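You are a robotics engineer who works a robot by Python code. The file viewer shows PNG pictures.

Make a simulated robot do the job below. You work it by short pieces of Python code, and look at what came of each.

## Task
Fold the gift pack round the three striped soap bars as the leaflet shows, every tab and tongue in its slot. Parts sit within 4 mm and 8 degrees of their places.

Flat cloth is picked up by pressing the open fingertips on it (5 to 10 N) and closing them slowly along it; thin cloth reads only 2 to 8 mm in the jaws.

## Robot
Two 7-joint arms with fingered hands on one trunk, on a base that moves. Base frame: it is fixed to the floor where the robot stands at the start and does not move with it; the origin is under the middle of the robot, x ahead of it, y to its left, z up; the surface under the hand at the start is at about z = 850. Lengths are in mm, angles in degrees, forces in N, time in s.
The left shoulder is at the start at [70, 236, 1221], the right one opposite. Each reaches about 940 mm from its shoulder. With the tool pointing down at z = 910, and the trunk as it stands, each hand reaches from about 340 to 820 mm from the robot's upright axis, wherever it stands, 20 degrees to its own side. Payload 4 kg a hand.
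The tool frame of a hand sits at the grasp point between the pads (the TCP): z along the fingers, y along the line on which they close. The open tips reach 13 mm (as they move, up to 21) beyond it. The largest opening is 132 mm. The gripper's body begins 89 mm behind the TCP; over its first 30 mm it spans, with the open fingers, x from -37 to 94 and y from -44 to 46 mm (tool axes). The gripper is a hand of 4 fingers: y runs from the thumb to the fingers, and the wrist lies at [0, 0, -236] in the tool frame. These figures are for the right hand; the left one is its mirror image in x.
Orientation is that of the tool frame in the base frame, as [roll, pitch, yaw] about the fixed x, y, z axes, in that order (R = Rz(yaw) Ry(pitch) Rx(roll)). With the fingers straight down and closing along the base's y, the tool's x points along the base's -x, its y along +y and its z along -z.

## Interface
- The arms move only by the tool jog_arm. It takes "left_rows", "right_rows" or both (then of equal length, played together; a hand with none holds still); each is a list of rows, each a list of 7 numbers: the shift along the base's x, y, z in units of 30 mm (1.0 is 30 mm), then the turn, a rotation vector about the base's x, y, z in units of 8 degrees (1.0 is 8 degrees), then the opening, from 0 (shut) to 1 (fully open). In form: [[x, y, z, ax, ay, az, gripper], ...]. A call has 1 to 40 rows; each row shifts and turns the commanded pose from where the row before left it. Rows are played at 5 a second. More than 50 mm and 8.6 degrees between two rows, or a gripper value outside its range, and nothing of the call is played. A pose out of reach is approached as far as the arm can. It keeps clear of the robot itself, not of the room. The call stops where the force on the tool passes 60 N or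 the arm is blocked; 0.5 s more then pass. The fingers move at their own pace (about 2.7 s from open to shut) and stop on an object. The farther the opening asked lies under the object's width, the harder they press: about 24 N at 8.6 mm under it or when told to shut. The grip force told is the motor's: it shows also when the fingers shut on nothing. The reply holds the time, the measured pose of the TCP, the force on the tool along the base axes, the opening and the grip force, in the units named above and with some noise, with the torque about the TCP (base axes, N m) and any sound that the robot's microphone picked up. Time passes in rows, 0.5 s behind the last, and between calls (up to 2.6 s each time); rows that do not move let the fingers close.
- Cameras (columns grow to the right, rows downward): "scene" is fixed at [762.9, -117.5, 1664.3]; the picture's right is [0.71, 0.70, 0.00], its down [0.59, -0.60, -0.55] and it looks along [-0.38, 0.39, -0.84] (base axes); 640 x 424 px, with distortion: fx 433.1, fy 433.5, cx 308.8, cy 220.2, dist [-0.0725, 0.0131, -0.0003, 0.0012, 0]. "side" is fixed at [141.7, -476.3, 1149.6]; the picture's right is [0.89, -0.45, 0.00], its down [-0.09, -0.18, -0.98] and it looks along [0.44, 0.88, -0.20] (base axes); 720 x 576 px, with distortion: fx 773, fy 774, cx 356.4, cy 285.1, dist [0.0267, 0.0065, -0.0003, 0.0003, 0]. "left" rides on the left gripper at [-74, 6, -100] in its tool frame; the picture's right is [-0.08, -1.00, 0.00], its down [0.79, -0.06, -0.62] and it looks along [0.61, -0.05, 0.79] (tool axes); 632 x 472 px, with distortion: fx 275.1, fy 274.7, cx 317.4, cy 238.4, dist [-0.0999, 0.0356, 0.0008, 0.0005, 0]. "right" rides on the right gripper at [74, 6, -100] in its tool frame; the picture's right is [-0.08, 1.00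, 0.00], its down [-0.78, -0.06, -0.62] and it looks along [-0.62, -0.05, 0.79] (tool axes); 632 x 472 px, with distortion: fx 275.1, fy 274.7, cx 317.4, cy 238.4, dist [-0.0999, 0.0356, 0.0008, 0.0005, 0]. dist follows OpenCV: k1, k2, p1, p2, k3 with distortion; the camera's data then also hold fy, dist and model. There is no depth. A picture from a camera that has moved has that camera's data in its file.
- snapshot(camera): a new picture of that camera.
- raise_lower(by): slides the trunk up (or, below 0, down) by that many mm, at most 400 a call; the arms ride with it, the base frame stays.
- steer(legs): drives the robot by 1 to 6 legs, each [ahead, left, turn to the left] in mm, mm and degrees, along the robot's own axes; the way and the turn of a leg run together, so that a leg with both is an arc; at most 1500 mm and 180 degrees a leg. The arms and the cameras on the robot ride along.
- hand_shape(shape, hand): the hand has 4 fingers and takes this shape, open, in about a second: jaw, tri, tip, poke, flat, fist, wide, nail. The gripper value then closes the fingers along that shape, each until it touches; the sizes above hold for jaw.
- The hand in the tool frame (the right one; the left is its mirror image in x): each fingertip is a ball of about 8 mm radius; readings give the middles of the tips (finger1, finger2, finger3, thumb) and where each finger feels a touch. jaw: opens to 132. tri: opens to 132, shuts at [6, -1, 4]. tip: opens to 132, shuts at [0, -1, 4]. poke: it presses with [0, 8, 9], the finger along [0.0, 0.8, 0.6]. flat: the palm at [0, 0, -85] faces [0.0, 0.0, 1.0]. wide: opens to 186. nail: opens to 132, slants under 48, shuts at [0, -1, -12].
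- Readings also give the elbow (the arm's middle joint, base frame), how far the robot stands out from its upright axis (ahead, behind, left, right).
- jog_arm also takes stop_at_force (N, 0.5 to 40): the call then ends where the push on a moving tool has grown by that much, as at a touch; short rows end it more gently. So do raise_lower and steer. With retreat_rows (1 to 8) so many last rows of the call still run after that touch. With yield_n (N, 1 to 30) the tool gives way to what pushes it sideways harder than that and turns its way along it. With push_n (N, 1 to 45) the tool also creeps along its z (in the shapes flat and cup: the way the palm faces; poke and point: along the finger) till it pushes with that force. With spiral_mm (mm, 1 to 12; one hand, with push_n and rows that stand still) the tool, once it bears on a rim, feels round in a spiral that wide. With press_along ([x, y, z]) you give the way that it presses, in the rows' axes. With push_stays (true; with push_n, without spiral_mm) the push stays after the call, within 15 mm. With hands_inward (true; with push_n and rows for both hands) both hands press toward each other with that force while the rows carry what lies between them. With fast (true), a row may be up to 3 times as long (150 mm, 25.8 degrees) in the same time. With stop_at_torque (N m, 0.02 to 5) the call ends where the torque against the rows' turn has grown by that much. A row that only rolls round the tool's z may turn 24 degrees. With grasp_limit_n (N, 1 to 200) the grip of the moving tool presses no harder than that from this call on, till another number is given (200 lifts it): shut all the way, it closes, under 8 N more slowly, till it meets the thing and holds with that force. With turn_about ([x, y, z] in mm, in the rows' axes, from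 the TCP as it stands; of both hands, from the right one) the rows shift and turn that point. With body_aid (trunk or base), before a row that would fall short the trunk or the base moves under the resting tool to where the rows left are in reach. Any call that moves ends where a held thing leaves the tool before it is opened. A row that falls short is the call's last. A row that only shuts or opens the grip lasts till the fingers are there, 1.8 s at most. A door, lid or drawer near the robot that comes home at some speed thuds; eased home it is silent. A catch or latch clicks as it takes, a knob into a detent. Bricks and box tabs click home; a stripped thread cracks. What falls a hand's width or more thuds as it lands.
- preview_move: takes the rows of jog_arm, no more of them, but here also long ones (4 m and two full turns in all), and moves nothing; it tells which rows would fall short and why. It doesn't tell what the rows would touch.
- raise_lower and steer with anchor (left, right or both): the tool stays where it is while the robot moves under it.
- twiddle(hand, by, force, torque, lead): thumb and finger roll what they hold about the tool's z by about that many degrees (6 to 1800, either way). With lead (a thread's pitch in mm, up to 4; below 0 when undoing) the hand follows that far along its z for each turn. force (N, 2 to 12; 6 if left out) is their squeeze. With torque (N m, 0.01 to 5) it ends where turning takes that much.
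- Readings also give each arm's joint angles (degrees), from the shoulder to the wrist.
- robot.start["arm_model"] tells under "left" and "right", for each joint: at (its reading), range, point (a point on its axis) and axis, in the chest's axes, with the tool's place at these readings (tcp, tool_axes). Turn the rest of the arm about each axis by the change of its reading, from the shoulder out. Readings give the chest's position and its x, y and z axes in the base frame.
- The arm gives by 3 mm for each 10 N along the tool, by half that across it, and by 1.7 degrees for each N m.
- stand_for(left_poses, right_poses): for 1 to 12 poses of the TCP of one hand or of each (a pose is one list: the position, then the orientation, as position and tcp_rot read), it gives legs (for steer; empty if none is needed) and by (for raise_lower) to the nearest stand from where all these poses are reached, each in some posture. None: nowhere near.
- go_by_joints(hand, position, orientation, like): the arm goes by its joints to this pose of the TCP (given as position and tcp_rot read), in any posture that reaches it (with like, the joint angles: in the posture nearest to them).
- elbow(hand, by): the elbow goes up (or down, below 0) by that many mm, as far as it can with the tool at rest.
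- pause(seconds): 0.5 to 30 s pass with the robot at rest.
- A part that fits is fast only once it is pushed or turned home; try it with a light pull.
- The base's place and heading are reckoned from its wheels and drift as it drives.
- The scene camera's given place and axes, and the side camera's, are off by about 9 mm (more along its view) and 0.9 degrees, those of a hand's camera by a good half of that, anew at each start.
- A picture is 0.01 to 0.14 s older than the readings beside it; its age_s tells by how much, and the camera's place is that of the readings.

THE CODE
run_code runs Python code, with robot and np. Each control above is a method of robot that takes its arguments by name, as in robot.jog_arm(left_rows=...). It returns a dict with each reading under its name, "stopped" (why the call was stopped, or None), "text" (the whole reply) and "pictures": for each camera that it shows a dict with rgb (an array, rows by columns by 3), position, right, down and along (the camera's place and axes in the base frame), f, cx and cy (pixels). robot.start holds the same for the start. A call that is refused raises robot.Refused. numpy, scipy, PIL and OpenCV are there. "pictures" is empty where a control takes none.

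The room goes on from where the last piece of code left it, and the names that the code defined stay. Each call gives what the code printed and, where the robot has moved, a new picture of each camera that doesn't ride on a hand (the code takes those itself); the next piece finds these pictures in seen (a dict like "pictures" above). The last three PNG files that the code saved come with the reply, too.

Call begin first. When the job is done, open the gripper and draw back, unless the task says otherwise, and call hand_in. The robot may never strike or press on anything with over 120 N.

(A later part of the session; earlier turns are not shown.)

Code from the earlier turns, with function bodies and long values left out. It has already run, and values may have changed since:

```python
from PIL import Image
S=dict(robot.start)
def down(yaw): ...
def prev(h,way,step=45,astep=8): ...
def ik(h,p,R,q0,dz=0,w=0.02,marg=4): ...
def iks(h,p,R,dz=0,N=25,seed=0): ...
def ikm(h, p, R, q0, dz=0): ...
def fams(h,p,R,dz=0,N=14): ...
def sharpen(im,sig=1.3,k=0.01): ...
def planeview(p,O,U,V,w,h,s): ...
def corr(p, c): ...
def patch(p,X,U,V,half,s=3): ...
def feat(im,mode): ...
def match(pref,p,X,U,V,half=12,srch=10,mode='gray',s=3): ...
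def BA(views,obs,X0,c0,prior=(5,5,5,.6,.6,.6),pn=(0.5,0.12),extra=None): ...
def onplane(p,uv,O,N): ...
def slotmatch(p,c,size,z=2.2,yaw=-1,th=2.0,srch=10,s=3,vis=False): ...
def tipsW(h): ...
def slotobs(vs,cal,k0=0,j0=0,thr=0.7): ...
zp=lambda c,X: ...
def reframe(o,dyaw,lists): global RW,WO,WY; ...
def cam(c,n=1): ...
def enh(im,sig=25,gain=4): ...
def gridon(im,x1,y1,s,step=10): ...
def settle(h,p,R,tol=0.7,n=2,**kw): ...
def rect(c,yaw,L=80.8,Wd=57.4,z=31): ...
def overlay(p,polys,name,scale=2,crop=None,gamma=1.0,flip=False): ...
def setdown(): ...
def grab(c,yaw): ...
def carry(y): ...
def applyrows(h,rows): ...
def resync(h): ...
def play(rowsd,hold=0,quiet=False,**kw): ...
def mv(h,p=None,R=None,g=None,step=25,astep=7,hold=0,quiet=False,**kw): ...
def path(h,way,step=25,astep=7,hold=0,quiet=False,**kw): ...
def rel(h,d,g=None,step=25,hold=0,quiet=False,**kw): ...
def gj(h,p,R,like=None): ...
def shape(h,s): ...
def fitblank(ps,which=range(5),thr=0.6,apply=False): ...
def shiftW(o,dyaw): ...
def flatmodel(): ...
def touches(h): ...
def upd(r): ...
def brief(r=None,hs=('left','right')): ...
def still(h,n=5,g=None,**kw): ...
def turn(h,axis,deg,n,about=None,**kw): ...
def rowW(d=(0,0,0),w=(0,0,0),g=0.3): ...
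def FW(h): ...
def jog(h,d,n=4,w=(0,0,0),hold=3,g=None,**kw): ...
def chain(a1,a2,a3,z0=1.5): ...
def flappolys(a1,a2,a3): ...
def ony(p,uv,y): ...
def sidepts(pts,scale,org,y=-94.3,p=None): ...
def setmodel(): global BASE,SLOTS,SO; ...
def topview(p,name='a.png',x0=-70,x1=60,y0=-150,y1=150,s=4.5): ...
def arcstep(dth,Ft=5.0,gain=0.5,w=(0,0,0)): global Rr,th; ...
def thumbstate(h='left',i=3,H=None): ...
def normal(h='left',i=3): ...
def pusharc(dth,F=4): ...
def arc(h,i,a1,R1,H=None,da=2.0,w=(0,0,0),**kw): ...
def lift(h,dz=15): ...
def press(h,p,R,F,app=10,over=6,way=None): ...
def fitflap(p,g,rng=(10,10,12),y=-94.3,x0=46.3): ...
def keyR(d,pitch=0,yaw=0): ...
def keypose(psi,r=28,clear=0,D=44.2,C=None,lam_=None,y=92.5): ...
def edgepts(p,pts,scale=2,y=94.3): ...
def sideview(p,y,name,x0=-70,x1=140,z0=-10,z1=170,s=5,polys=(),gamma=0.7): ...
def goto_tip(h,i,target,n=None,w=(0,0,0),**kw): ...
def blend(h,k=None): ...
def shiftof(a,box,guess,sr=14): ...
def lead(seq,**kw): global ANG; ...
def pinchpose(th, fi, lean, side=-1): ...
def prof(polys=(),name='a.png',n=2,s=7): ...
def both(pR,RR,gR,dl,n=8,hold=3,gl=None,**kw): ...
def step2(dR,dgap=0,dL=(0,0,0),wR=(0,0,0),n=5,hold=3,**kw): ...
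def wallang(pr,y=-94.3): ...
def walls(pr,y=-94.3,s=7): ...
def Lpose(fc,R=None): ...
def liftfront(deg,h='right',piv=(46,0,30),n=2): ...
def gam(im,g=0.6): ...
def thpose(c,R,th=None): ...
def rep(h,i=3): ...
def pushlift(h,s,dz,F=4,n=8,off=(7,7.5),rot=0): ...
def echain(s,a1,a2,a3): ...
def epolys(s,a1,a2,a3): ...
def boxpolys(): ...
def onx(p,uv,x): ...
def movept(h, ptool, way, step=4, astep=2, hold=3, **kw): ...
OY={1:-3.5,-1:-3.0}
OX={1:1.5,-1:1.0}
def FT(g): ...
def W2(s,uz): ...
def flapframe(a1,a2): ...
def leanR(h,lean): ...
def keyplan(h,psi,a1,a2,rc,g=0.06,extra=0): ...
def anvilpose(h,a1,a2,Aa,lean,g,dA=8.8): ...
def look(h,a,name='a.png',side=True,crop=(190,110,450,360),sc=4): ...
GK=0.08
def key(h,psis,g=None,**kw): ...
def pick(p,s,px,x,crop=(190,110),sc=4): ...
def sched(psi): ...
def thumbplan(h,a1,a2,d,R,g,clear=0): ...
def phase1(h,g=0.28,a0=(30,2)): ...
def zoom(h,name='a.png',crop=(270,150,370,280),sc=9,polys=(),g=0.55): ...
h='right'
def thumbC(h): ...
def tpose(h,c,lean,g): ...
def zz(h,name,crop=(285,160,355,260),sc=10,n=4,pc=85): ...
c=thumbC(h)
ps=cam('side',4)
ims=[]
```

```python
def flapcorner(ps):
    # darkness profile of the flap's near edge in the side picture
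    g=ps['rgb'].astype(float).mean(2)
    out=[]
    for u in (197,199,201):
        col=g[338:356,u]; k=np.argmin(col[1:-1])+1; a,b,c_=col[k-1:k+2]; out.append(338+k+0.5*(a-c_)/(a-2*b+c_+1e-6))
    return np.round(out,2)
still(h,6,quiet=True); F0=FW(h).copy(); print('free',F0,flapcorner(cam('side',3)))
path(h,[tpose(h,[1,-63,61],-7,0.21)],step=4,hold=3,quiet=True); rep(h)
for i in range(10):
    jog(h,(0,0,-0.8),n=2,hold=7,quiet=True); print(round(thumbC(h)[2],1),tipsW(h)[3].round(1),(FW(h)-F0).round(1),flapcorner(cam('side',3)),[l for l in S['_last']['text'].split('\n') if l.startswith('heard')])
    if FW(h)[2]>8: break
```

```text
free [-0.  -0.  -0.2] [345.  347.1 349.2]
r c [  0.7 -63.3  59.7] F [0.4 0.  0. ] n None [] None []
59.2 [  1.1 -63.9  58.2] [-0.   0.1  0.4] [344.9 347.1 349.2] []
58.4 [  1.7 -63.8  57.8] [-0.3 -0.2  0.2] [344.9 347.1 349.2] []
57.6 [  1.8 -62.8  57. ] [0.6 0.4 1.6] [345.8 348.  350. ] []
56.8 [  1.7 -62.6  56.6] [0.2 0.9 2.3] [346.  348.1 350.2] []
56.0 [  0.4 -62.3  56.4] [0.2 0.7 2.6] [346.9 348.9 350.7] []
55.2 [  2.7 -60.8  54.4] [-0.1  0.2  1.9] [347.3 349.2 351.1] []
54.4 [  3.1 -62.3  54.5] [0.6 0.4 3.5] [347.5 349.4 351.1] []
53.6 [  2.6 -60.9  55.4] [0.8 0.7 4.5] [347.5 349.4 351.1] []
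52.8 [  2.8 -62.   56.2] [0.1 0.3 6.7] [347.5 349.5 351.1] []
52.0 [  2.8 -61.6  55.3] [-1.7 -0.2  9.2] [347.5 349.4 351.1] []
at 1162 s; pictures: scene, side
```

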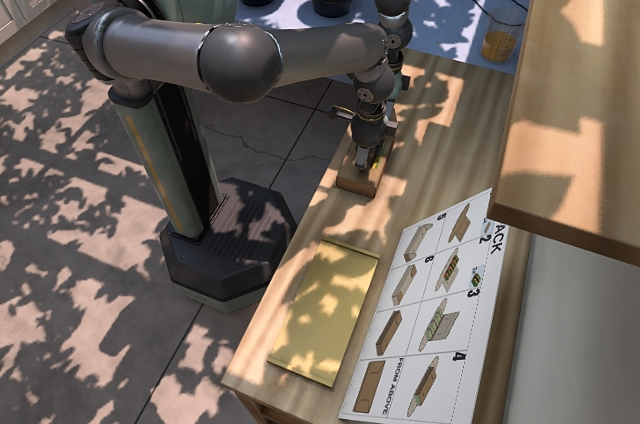

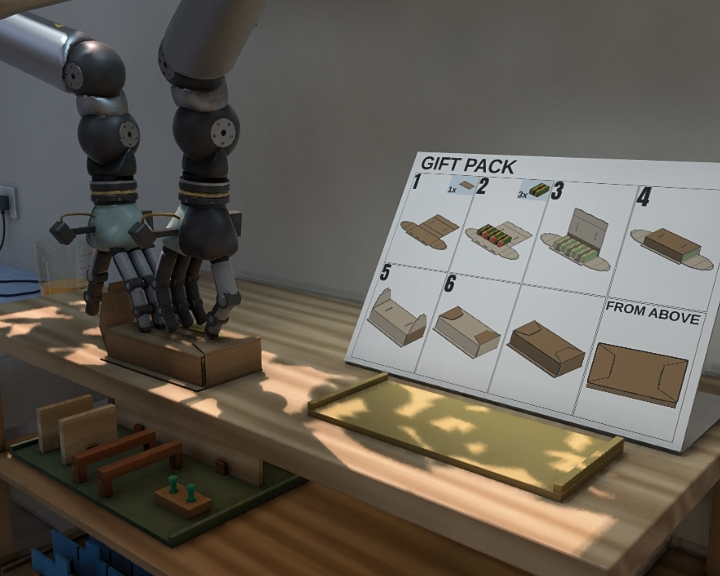

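```python
jog(h,(0,3,0),n=3,hold=6,quiet=True); rep(h); print(flapcorner(cam('side',3)))
jog(h,(0,0,2.0),n=2,hold=6,quiet=True); rep(h); print(flapcorner(cam('side',3)))
for i in range(2):
    upd(robot.pause(seconds=30)); print(FW(h).round(2),flapcorner(cam('side',3)))
upd(robot.jog_arm(right_rows=[rowW((0,0,1),g=0.21)]*8+[rowW((0,0,5),g=0.21)]*3+[rowW(g=0.21)]*3)); resync(h); rep(h)
print(flapcorner(cam('side',3)))
overlay(cam('side',4),[],'a.png',8,crop=(180,320,275,395),gamma=0.6)
```

```text
r c [  1.4 -62.8  54.3] F [-1.1 -1.8  8.7] n [ -1.9  -2.  -10.8] [3] None []
[347.5 349.3 351.1]
r c [  1.7 -60.2  54.8] F [-0.6 -2.1  4.8] n [ -2.9  -1.5 -12.1] [3] None []
[347.5 349.3 351.1]
[-0.1 -0.   3.7] [347.4 349.3 351.1]
[-0.1 -0.   3.7] [347.4 349.2 351.1]
r c [  1.3 -59.5  76.7] F [ 0.2 -0.1  0.1] n None [] None []
[344.9 347.1 349.2]
at 1230 s; pictures: scene, side, a.png
```

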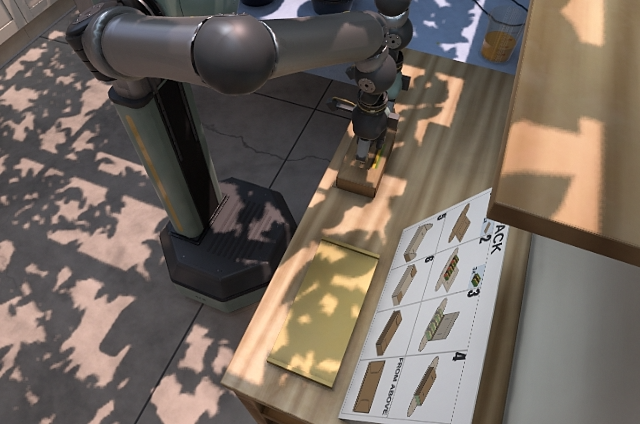

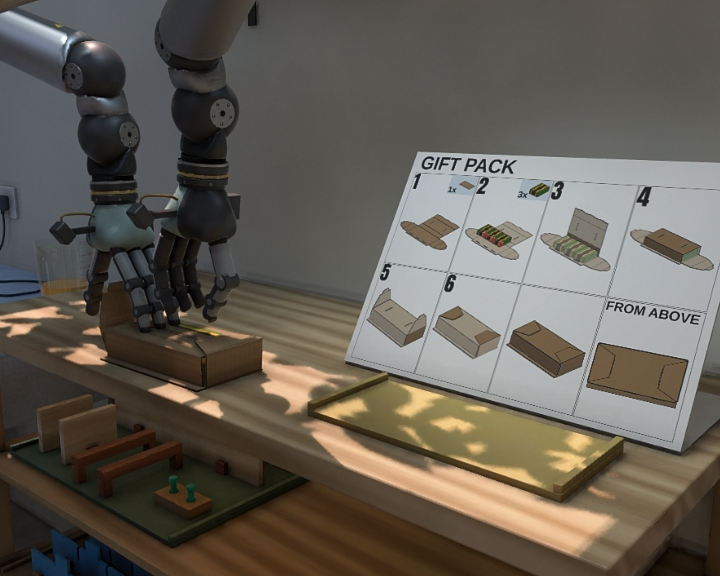

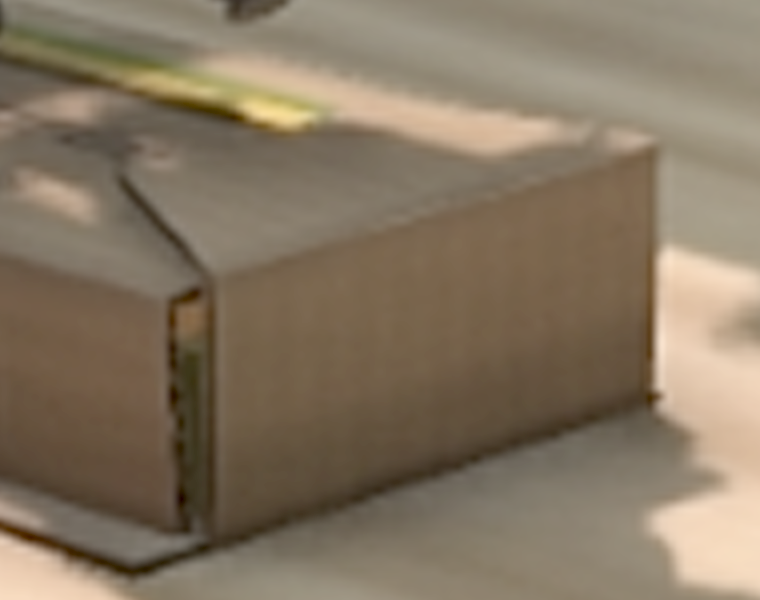

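```python
h='right'
mv(h,[0,-112,85],down(0),g=0.21,step=12,astep=3,hold=1)
still(h,8,g=1.0,quiet=True); brief(S['_last'],(h,))
press(h,[-1,-112,48],down(0),15)
# left off
resync('left')
upd(robot.jog_arm(left_rows=[rowW((0,0,3),g=1.0)]*5+[rowW(g=1.0)]*2)); resync('left'); brief(S['_last'])
mv('left',[0,140,125],down(180),step=12,hold=3)
p=look('left',(65,0,0),crop=(150,80,470,360),sc=3)
```

```text
R [   1.2 -112.7   85.6] z [   0    1 -100] y [  0 100   1] F [ 0.4 -1.1  0.2] gap 26.4 gf 0.0 q [ 115   24 -122  104  -64   17   76]
R [   1.2 -112.5   85.4] z [   0    1 -100] y [  0 100   1] meanF [-0.   0.2  0. ] gap 132.0 gf 0.0 q [ 115   24 -122  104  -64   17   76]
R [  -1.8 -113.6   48.7] z [   1    3 -100] y [  0 100   3] meanF [-0.4 -3.2 12.7] gap 131.8 gf 0.1 q [ 111   25 -122  104  -61   13   75]
    touch tool [[23.0, 73.9, 10.6], [-0.1, 74.0, 11.2], [-22.5, 73.8, 10.8], None] W [[-24.7, -39.4, 40.3], [-1.6, -39.3, 39.8], [20.8, -39.6, 40.3], None]
L [ -1.8 112.4  56.6] z [   0    0 -100] y [   0 -100    0] meanF [ 0.2 -0.  -0. ] gap 132.1 gf 0.0 q [ 108   23 -116  104  -67   12   82]
R [  -0.8 -111.9   49.2] z [   0    3 -100] y [  0 100   3] meanF [-1.7 -2.  14.9] gap 131.7 gf 0.1 q [ 111   25 -122  104  -61   13   75]
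    touch tool [[23.4, 73.2, 10.8], [0.1, 74.2, 11.5], [-22.9, 73.7, 11.4], None] W [[-24.4, -38.5, 40.9], [-1.2, -37.3, 40.3], [21.9, -37.8, 40.5], None]
L [ -0.4 141.2 125.1] z [  -1    0 -100] y [   1 -100    0] meanF [-0.1  0.1  0. ] gap 132.1 gf 0.2 q [ 116   28 -114  106  -72   19   79]
at 1246 s; pictures: scene, side, a.png, b.png
```

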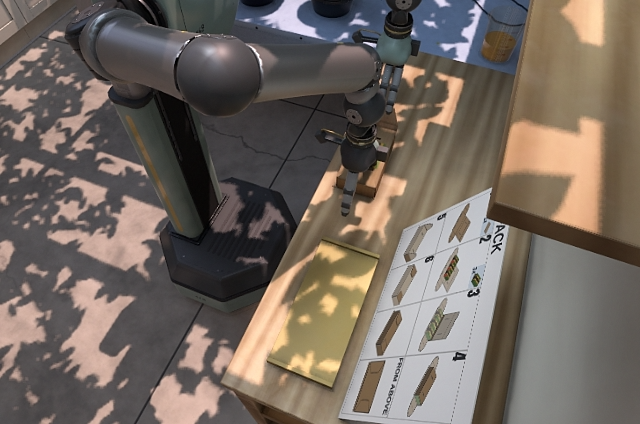

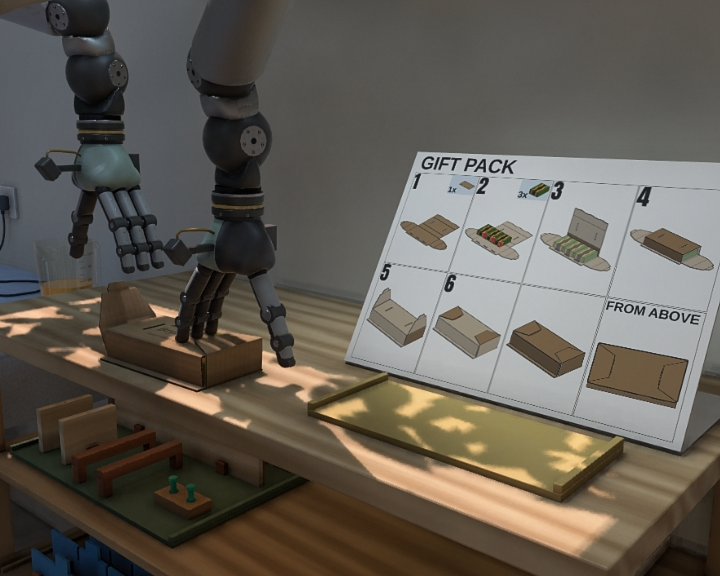

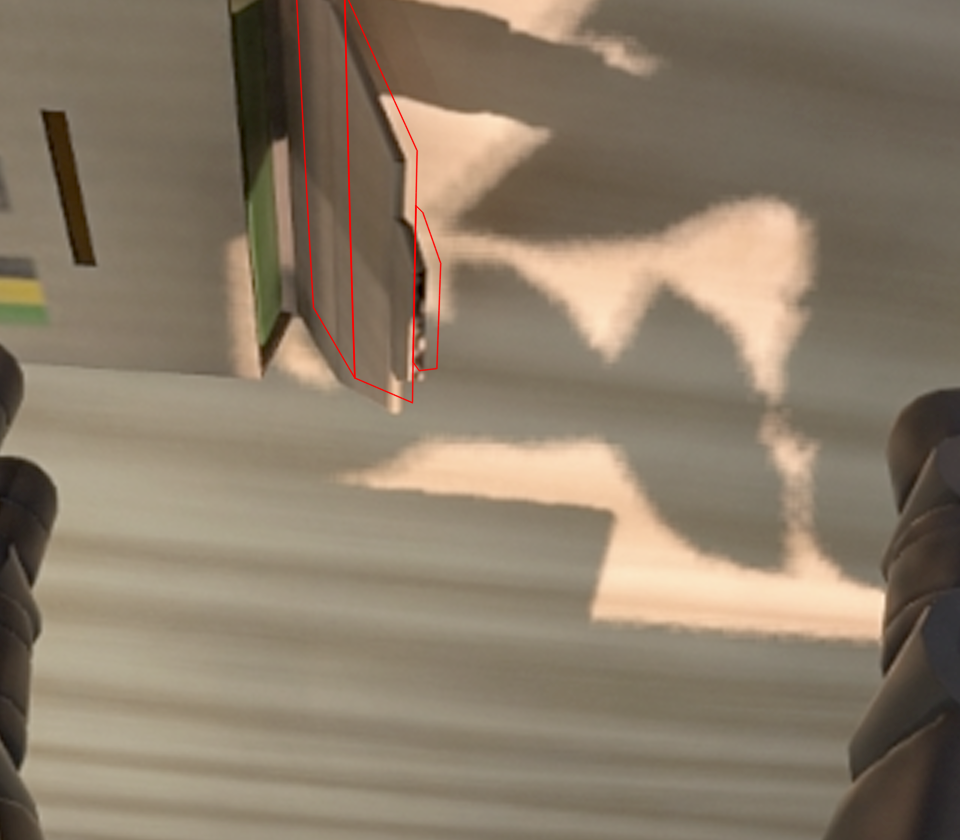

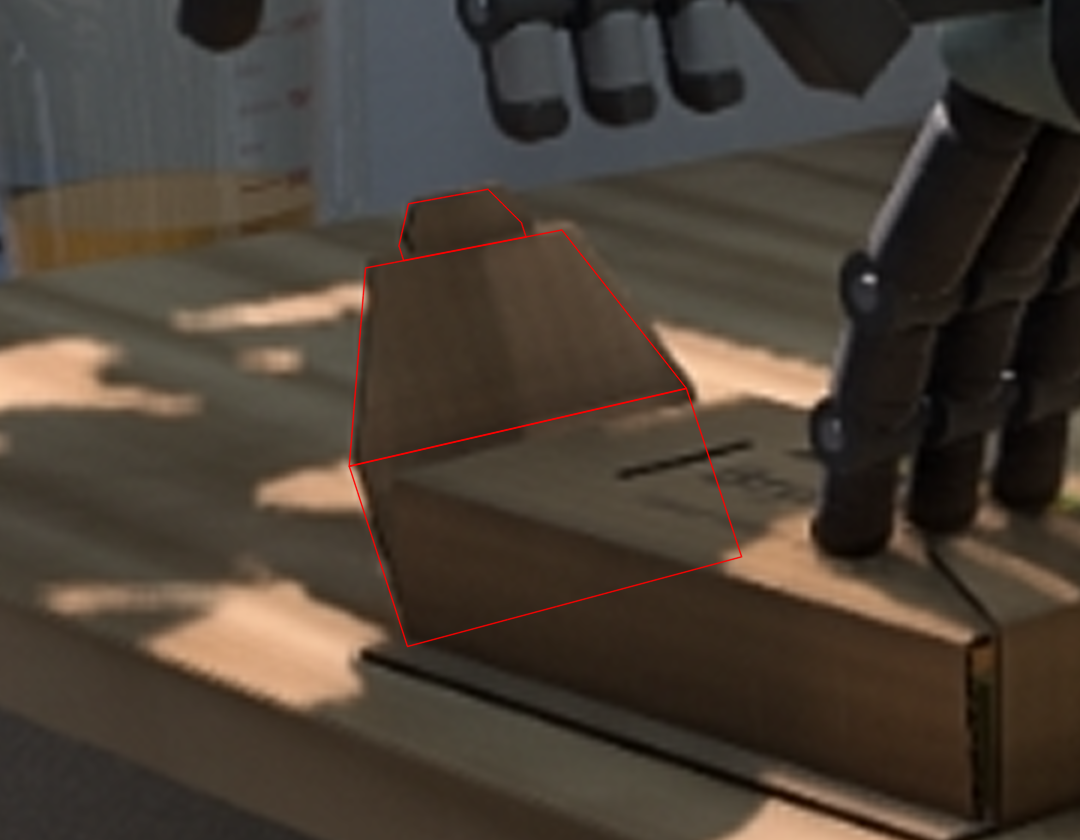

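```python
h='left'
def sched1(psi): t=psi/120; return 35-4*t,-6+4*t,11-2*t
def sched2(psi): t=(psi-45)/75; return 31-6*t,6+3*t,10
def sched3(psi): t=(psi-85)/40; return 28-6*t,7+1*t,10.0-0.5*t
way=[anvilpose(h,65,0,28,-25,0.35,24),anvilpose(h,65,0,-11,-25,0.35,18),anvilpose(h,50,-7,-11,-25,0.35),anvilpose(h,38,-12,-11,-25,0.35),anvilpose(h,38,-12,-9.5,-30,0.08)]
for sc_,ps_ in ((sched1,(10,60)),(sched2,(55,85)),(sched3,(95,134,145,150))):
    for psi in ps_:
        k=keyplan(h,psi,*sc_(psi),GK); print(psi,np.round(sc_(psi),1),k[0].round(1),k[2]); way.append(k[:2]+(None,))
prev(h,way)
```

```text
10 [34.7 -5.7 10.8] [  1.5 164.6  51. ] {'lean': np.float64(-11.0), 'Aa': np.float64(-10.9), 'de': np.float64(35.6), 'A': array([  1.5, 150.6,  48.3]), 'B': array([  1.5, 179.1,  45. ])}
60 [33. -4. 10.] [  1.5 159.5  54.7] {'lean': np.float64(11.6), 'Aa': np.float64(-14.3), 'de': np.float64(13.0), 'A': array([  1.5, 147.7,  46.8]), 'B': array([  1.5, 175.2,  54.7])}
55 [30.2  6.4 10. ] [  1.5 157.1  56.7] {'lean': np.float64(17.1), 'Aa': np.float64(-13.8), 'de': np.float64(15.1), 'A': array([  1.5, 146.1,  47.7]), 'B': array([  1.5, 172.7,  58.2])}
85 [27.8  7.6 10. ] [  1.5 152.9  54.9] {'lean': np.float64(27.6), 'Aa': np.float64(-17.9), 'de': np.float64(3.4), 'A': array([  1.5, 143.7,  44.1]), 'B': array([  1.5, 168. ,  59.3])}
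95 [26.5  7.2  9.9] [  1.5 152.2  52.9] {'lean': np.float64(29.1), 'Aa': np.float64(-19.6), 'de': np.float64(0.2), 'A': array([  1.5, 143.3,  41.9]), 'B': array([  1.5, 167.2,  57.7])}
134 [20.6  8.2  9.4] [  1.5 148.3  44. ] {'lean': np.float64(30.1), 'Aa': np.float64(-27.9), 'de': np.float64(-5.7), 'A': array([  1.5, 139.6,  32.8]), 'B': array([  1.5, 163.2,  49.1])}
145 [19.   8.5  9.2] [  1.5 147.2  41.2] {'lean': np.float64(28.3), 'Aa': np.float64(-30.4), 'de': np.float64(-5.2), 'A': array([  1.5, 138.1,  30.3]), 'B': array([  1.5, 162.2,  45.8])}
150 [18.2  8.6  9.2] [  1.5 146.8  40. ] {'lean': np.float64(27.2), 'Aa': np.float64(-31.6), 'de': np.float64(-4.7), 'A': array([  1.5, 137.5,  29.2]), 'B': array([  1.5, 161.9,  44.2])}
PREVIEW 21 rows: every row is in reach
left fingertips at the last pose, as now bent (base frame): [[318.0, 533.0, 851.0], [339.0, 542.0, 851.0], [360.0, 552.0, 851.0], [285.0, 662.0, 921.0]]
at 1246 s; pictures: scene, side
```

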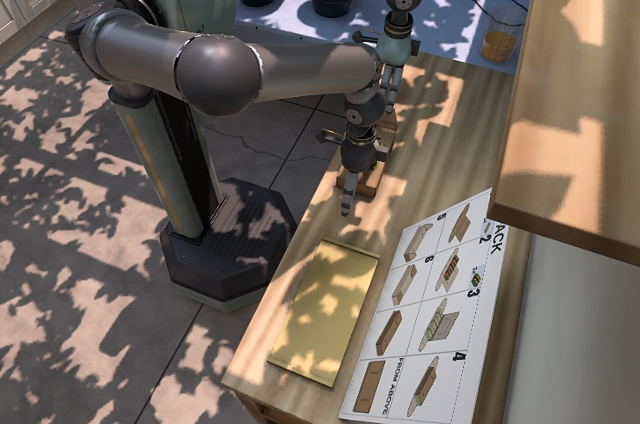

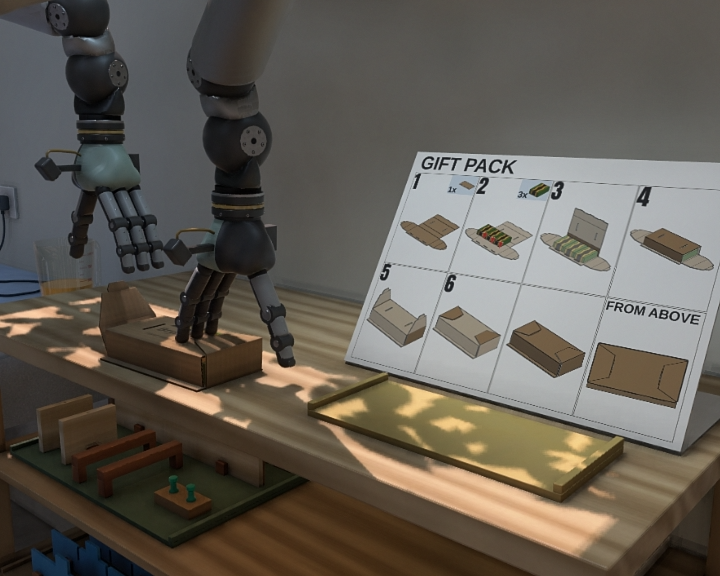

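```python
h='right'
resync(h); upd(robot.jog_arm(right_rows=[rowW((0,0,3.5),g=1.0)]*5+[rowW(g=1.0)]*2)); resync(h)
R=leanR(h,-6); pR=np.array([-1,-38,44.0])-R.apply([0,74,4.7]); print(pR)
press(h,pR,R,15)
print(tipsW(h).round(1))
h='left'
still(h,1,g=0.35,quiet=True)
path(h,[anvilpose(h,65,0,40,-25,0.35,26)],step=10,astep=4,hold=3)
print(tipsW(h).round(1))
path(h,[anvilpose(h,65,0,-11,-25,0.35,18)],step=6,hold=3)
print(tipsW(h).round(1))
p=look('left',(65,0,0))
```

```text
[  -1.  -112.1   40.9]
R [  -0.6 -111.    41.7] z [  0  14 -99] y [ 0 99 14] meanF [-1.2 -3.6 12.4] gap 131.6 gf 0.1 q [ 109   30 -121  105  -57   12   72]
    touch tool [[22.6, 74.7, 11.3], [-0.4, 73.9, 11.0], [-23.3, 73.4, 10.5], None] W [[-23.2, -35.5, 40.8], [-0.2, -36.3, 41.1], [22.7, -36.8, 41.6], None]
[[ -23.5  -35.9   46.4]
 [  -0.7  -37.6   46.9]
 [  22.2  -37.6   46.7]
 [  -0.8 -185.5   27.7]]
L [  2.4 150.9 117.1] z [  0 -42 -91] y [  0 -91  42] meanF [0.1 0.2 0. ] gap 46.6 gf 0.0 q [ 109   50 -111  112  -56   19   68]
[[-21.  120.2 125.1]
 [  1.9 120.9 125.4]
 [ 25.6 120.6 125.4]
 [  2.1 179.5  98.8]]
L [  1.1 137.9  68.1] z [  0 -42 -91] y [  0 -91  42] meanF [-0.2 -0.4 -0.1] gap 46.6 gf 0.0 q [ 103   47 -113  110  -52   14   68]
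[[-22.3 107.2  76.1]
 [  0.6 107.9  76.4]
 [ 24.3 107.6  76.4]
 [  0.8 166.5  49.8]]
at 1260 s; pictures: scene, side, a.png, b.png
```

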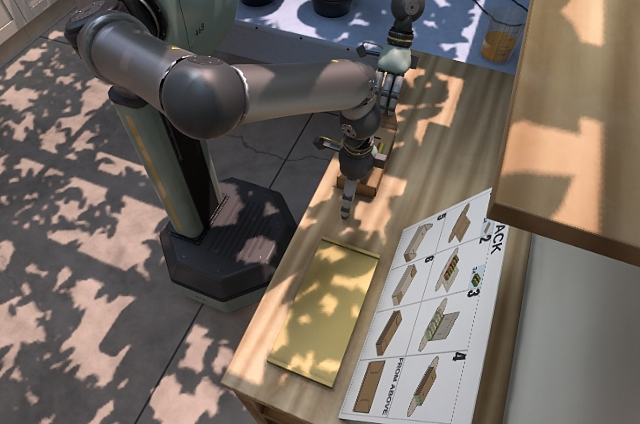

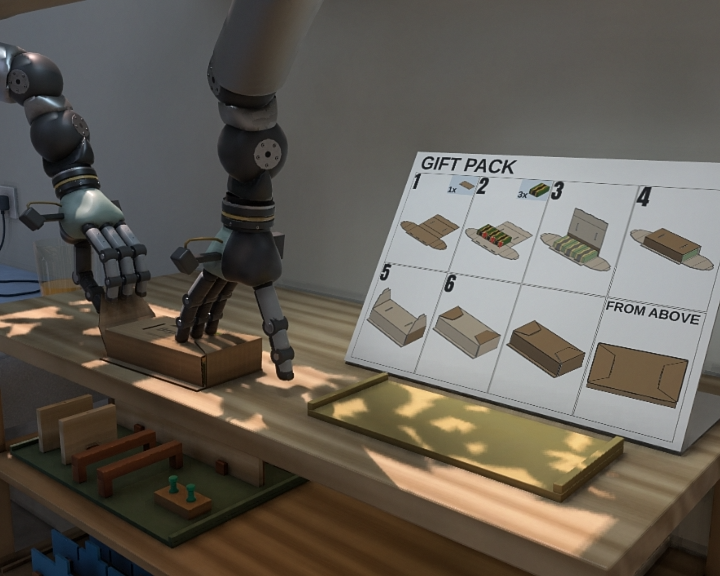

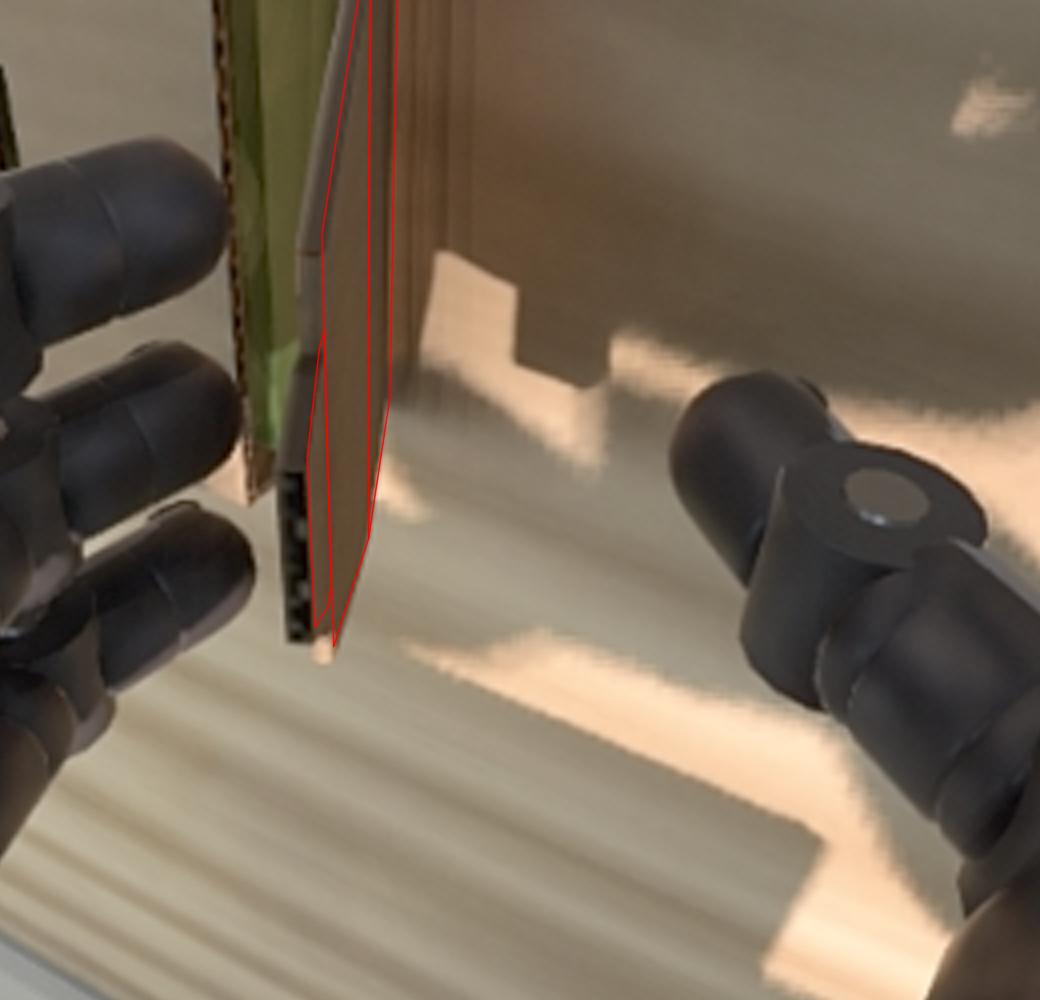

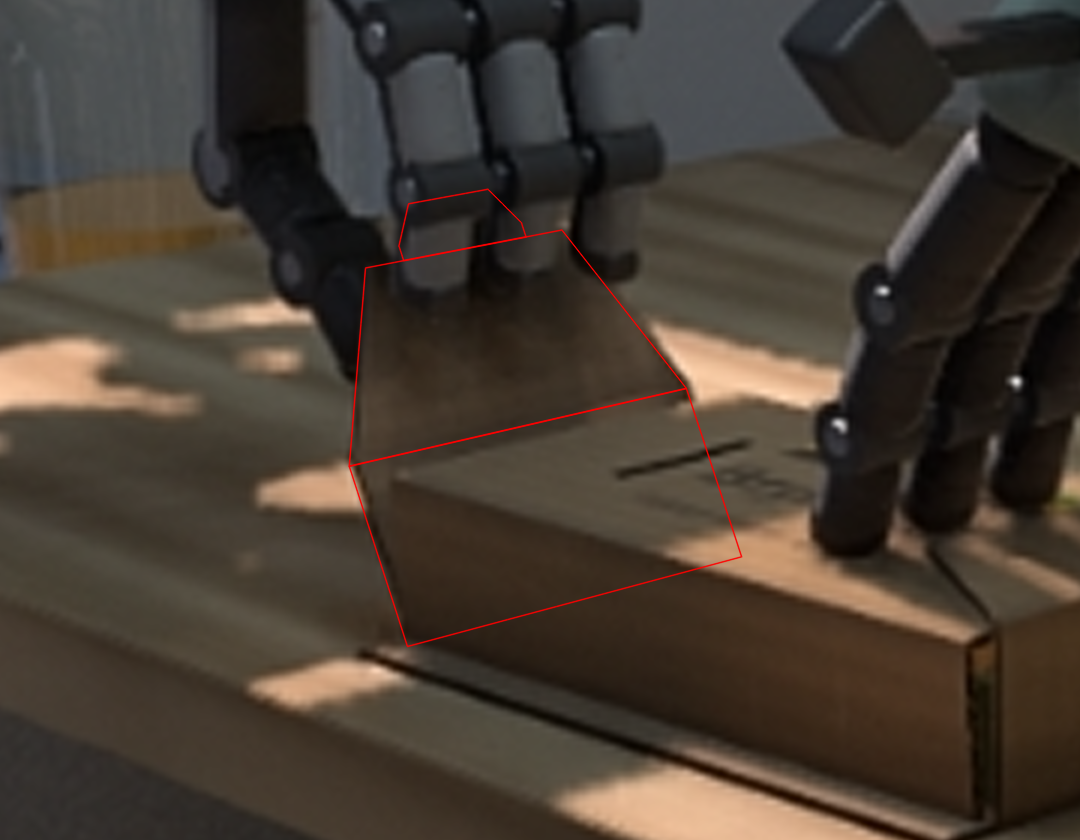

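```python
OY[1]=-5.0
path(h,[anvilpose(h,*a,-11,-25,0.35) for a in ((65,0),(58,-4),(50,-8),(44,-10),(38,-12))],step=3,hold=3)
print(tipsW(h).round(1))
p=look('left',(38,-12,0))
```

```text
L [  0.7 179.7  40.1] z [  0 -42 -91] y [  0 -91  42] meanF [ 0.1 -0.3  0.5] gap 46.9 gf 0.1 q [ 102   52 -116  109  -50   15   60]
[[-22.9 149.2  48.1]
 [ -0.  149.7  48.4]
 [ 23.7 149.1  48.4]
 [  0.6 208.2  21.8]]
at 1264 s; pictures: scene, side, a.png, b.png
```

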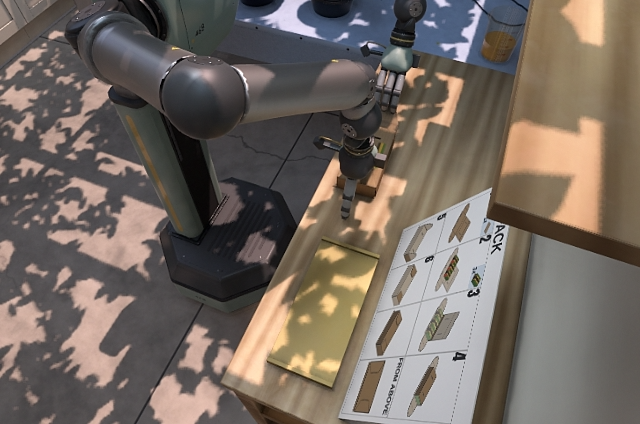

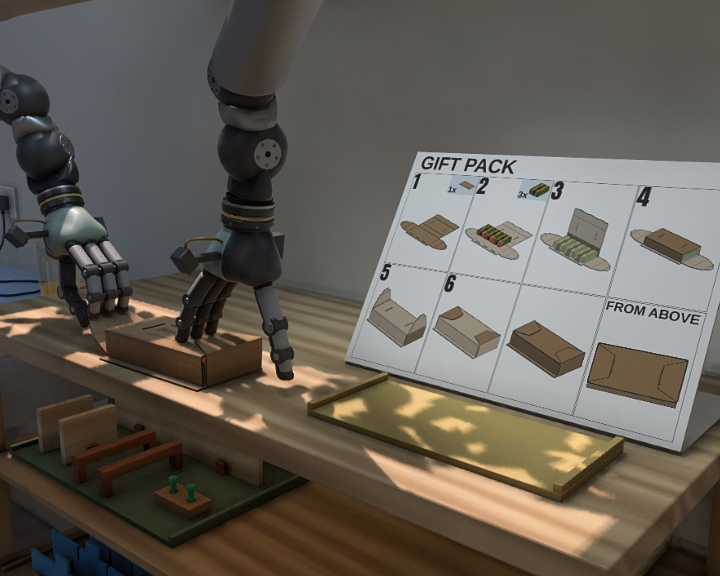

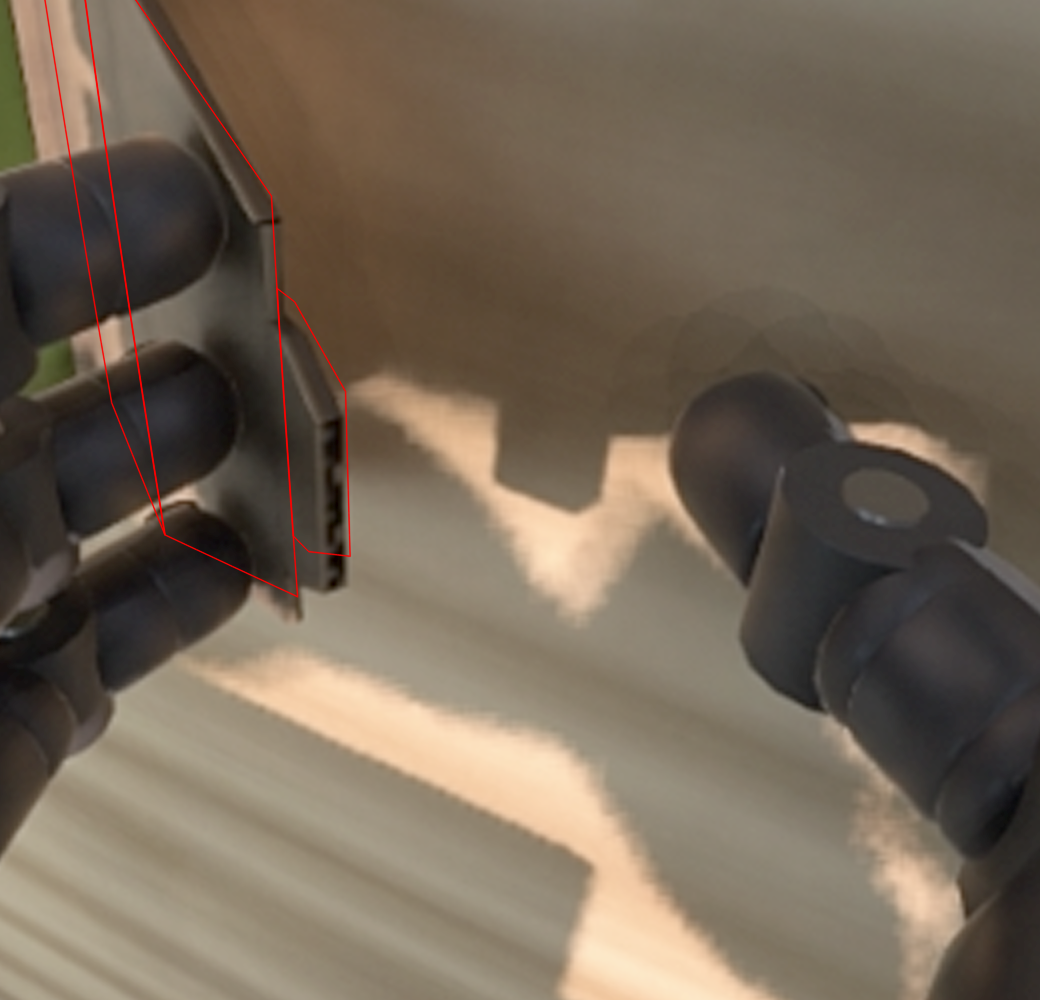

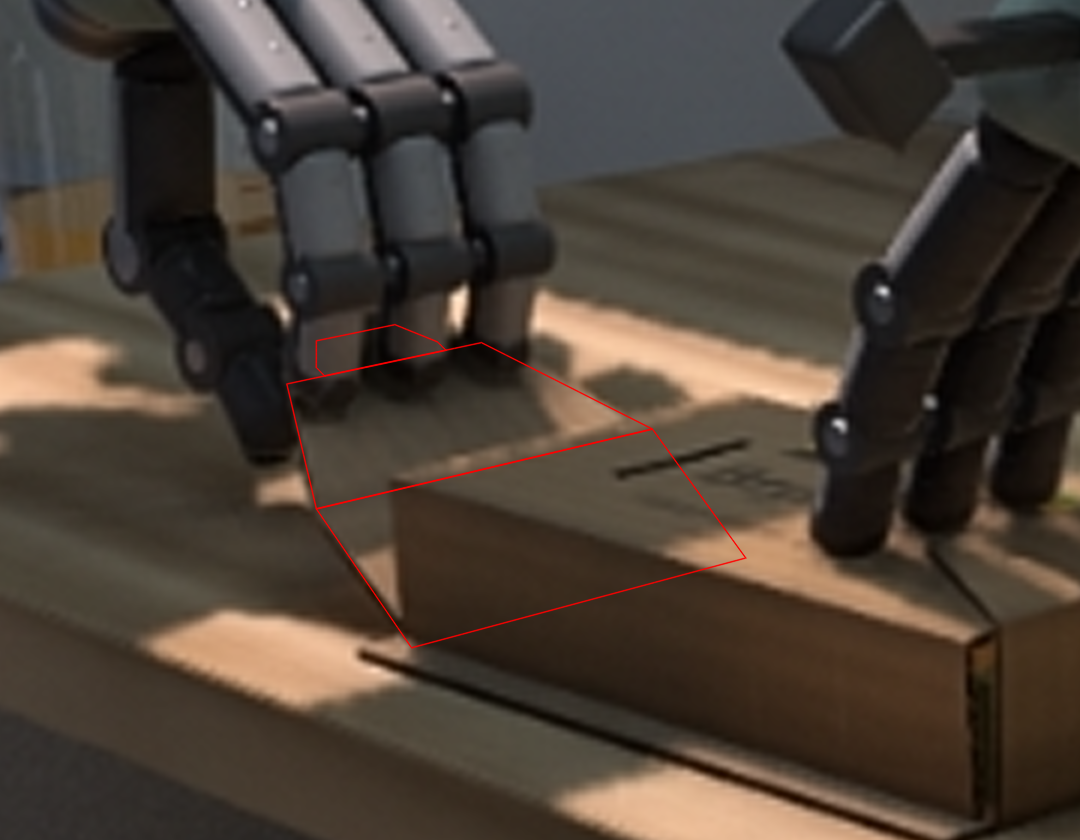

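```python
OX[1]=3.0
for g,l,Aa in ((0.29,-26,-11),(0.23,-27,-10.5),(0.18,-28,-10),(0.13,-29,-9.5),(0.08,-30,-9.5)):
    path(h,[anvilpose(h,38,-12,Aa,l,g)],step=2.2,astep=1,hold=1,quiet=True); print(g,tipsW(h)[[1,3]].round(1).tolist(),S['left_finger_gap'],S['left_gripper_force'],touches(h),S['_last']['stopped'])
still(h,3)
p=look('left',(38,-12,0))
```

```text
0.29 [[2.2, 150.6, 48.9], [2.8, 196.2, 29.4]] 36.7 0.0 [None, None, [25.2, 154.1, 42.0], None] None
0.23 [[4.0, 149.1, 47.7], [3.2, 192.2, 29.3]] 29.0 0.1 None None
0.18 [[3.7, 151.0, 48.9], [3.4, 182.8, 35.7]] 21.9 0.0 None None
0.13 [[2.9, 152.0, 49.0], [2.5, 181.9, 36.1]] 17.1 0.0 None None
0.08 [[2.4, 148.3, 50.1], [2.4, 173.9, 37.5]] 12.6 0.1 None None
L [  2.8 163.2  47.4] z [  0 -50 -87] y [  0 -87  50] meanF [-0.   0.2  0.2] gap 10.4 gf 0.0 q [ 100   53 -115  109  -47   16   60]
at 1271 s; pictures: scene, side, a.png, b.png
```

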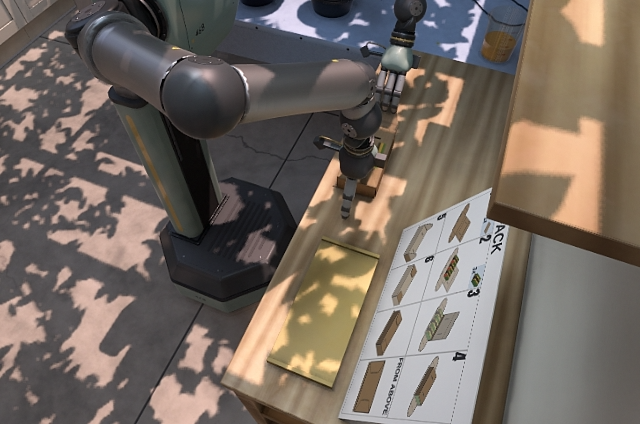

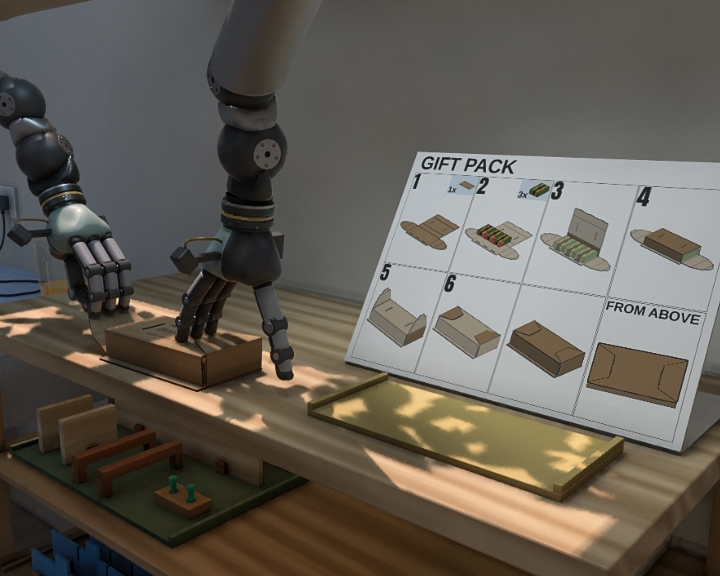

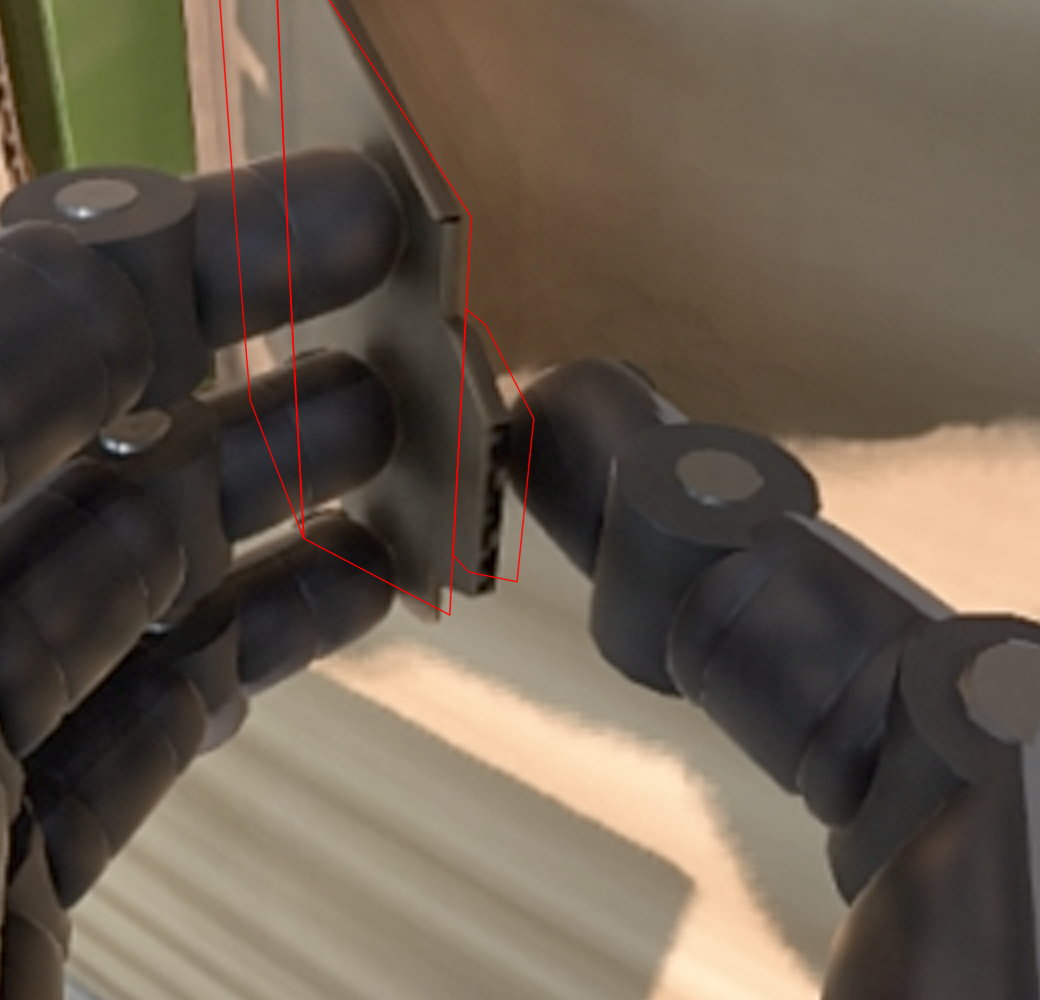

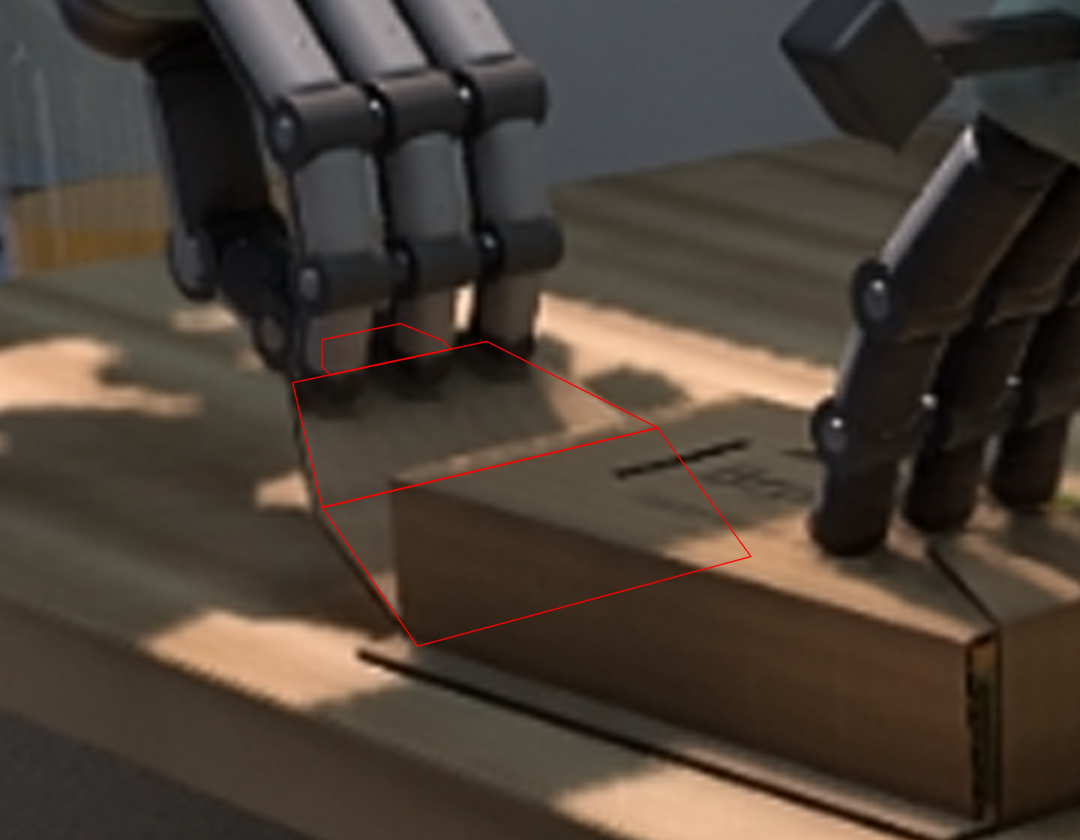

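```python
print(pick(p,1,(450,218),-26),pick(p,1,(498,425),-10.5),echain(1,38,-12,0)-[OY[1],0])
sched=sched1
path(h,[anvilpose(h,36,-9,-10.5,-20,0.08)],step=2,astep=2.5,quiet=True)
key(h,(10,20,30))
p=look('left',(34,-5,25),side=False)
key(h,(40,50,60))
p=look('left',(33,-4,50),name='c.png')
```

```text
[166.2  47.4] [176.7  54.4] [[ 96.3   1.5]
 [129.2  27.2]
 [167.5  45.9]
 [170.7  47.4]
 [178.9  51.4]]
L [  4.6 160.7  53.8] z [   0   -3 -100] y [   0 -100    3] meanF [ 0.8 -0.5  1.3] gap 10.2 gf 0.1 q [ 109   31 -118  106  -67   11   76]
    touch tool [None, [-0.2, 12.1, 15.0], [23.9, 12.0, 13.7], [0.0, -8.8, -2.0]] W [None, [4.4, 148.1, 39.2], [28.5, 148.2, 40.5], [4.6, 169.5, 55.5]]
tips [[4.6, 147.3, 49.2], [5.0, 174.7, 49.9]] nF [ -0.2   0.8 -10. ] nT [-0.4 -5.1  5.7]
L [  2.5 156.9  56. ] z [  0  20 -98] y [  0 -98 -20] meanF [-0.4  0.6  2.6] gap 9.9 gf 0.1 q [ 111   18 -122  101  -73   13   81]
    touch tool [None, None, [22.2, 10.7, 14.2], [-0.8, -7.9, -0.4]] W [None, None, [24.7, 149.2, 40.0], [1.7, 164.6, 57.9]]
tips [[2.4, 145.0, 48.5], [2.9, 171.4, 55.3]] nF None nT [-1.2 -6.8  2.6]
at 1278 s; pictures: scene, side, a.png, c.png, b.png
```

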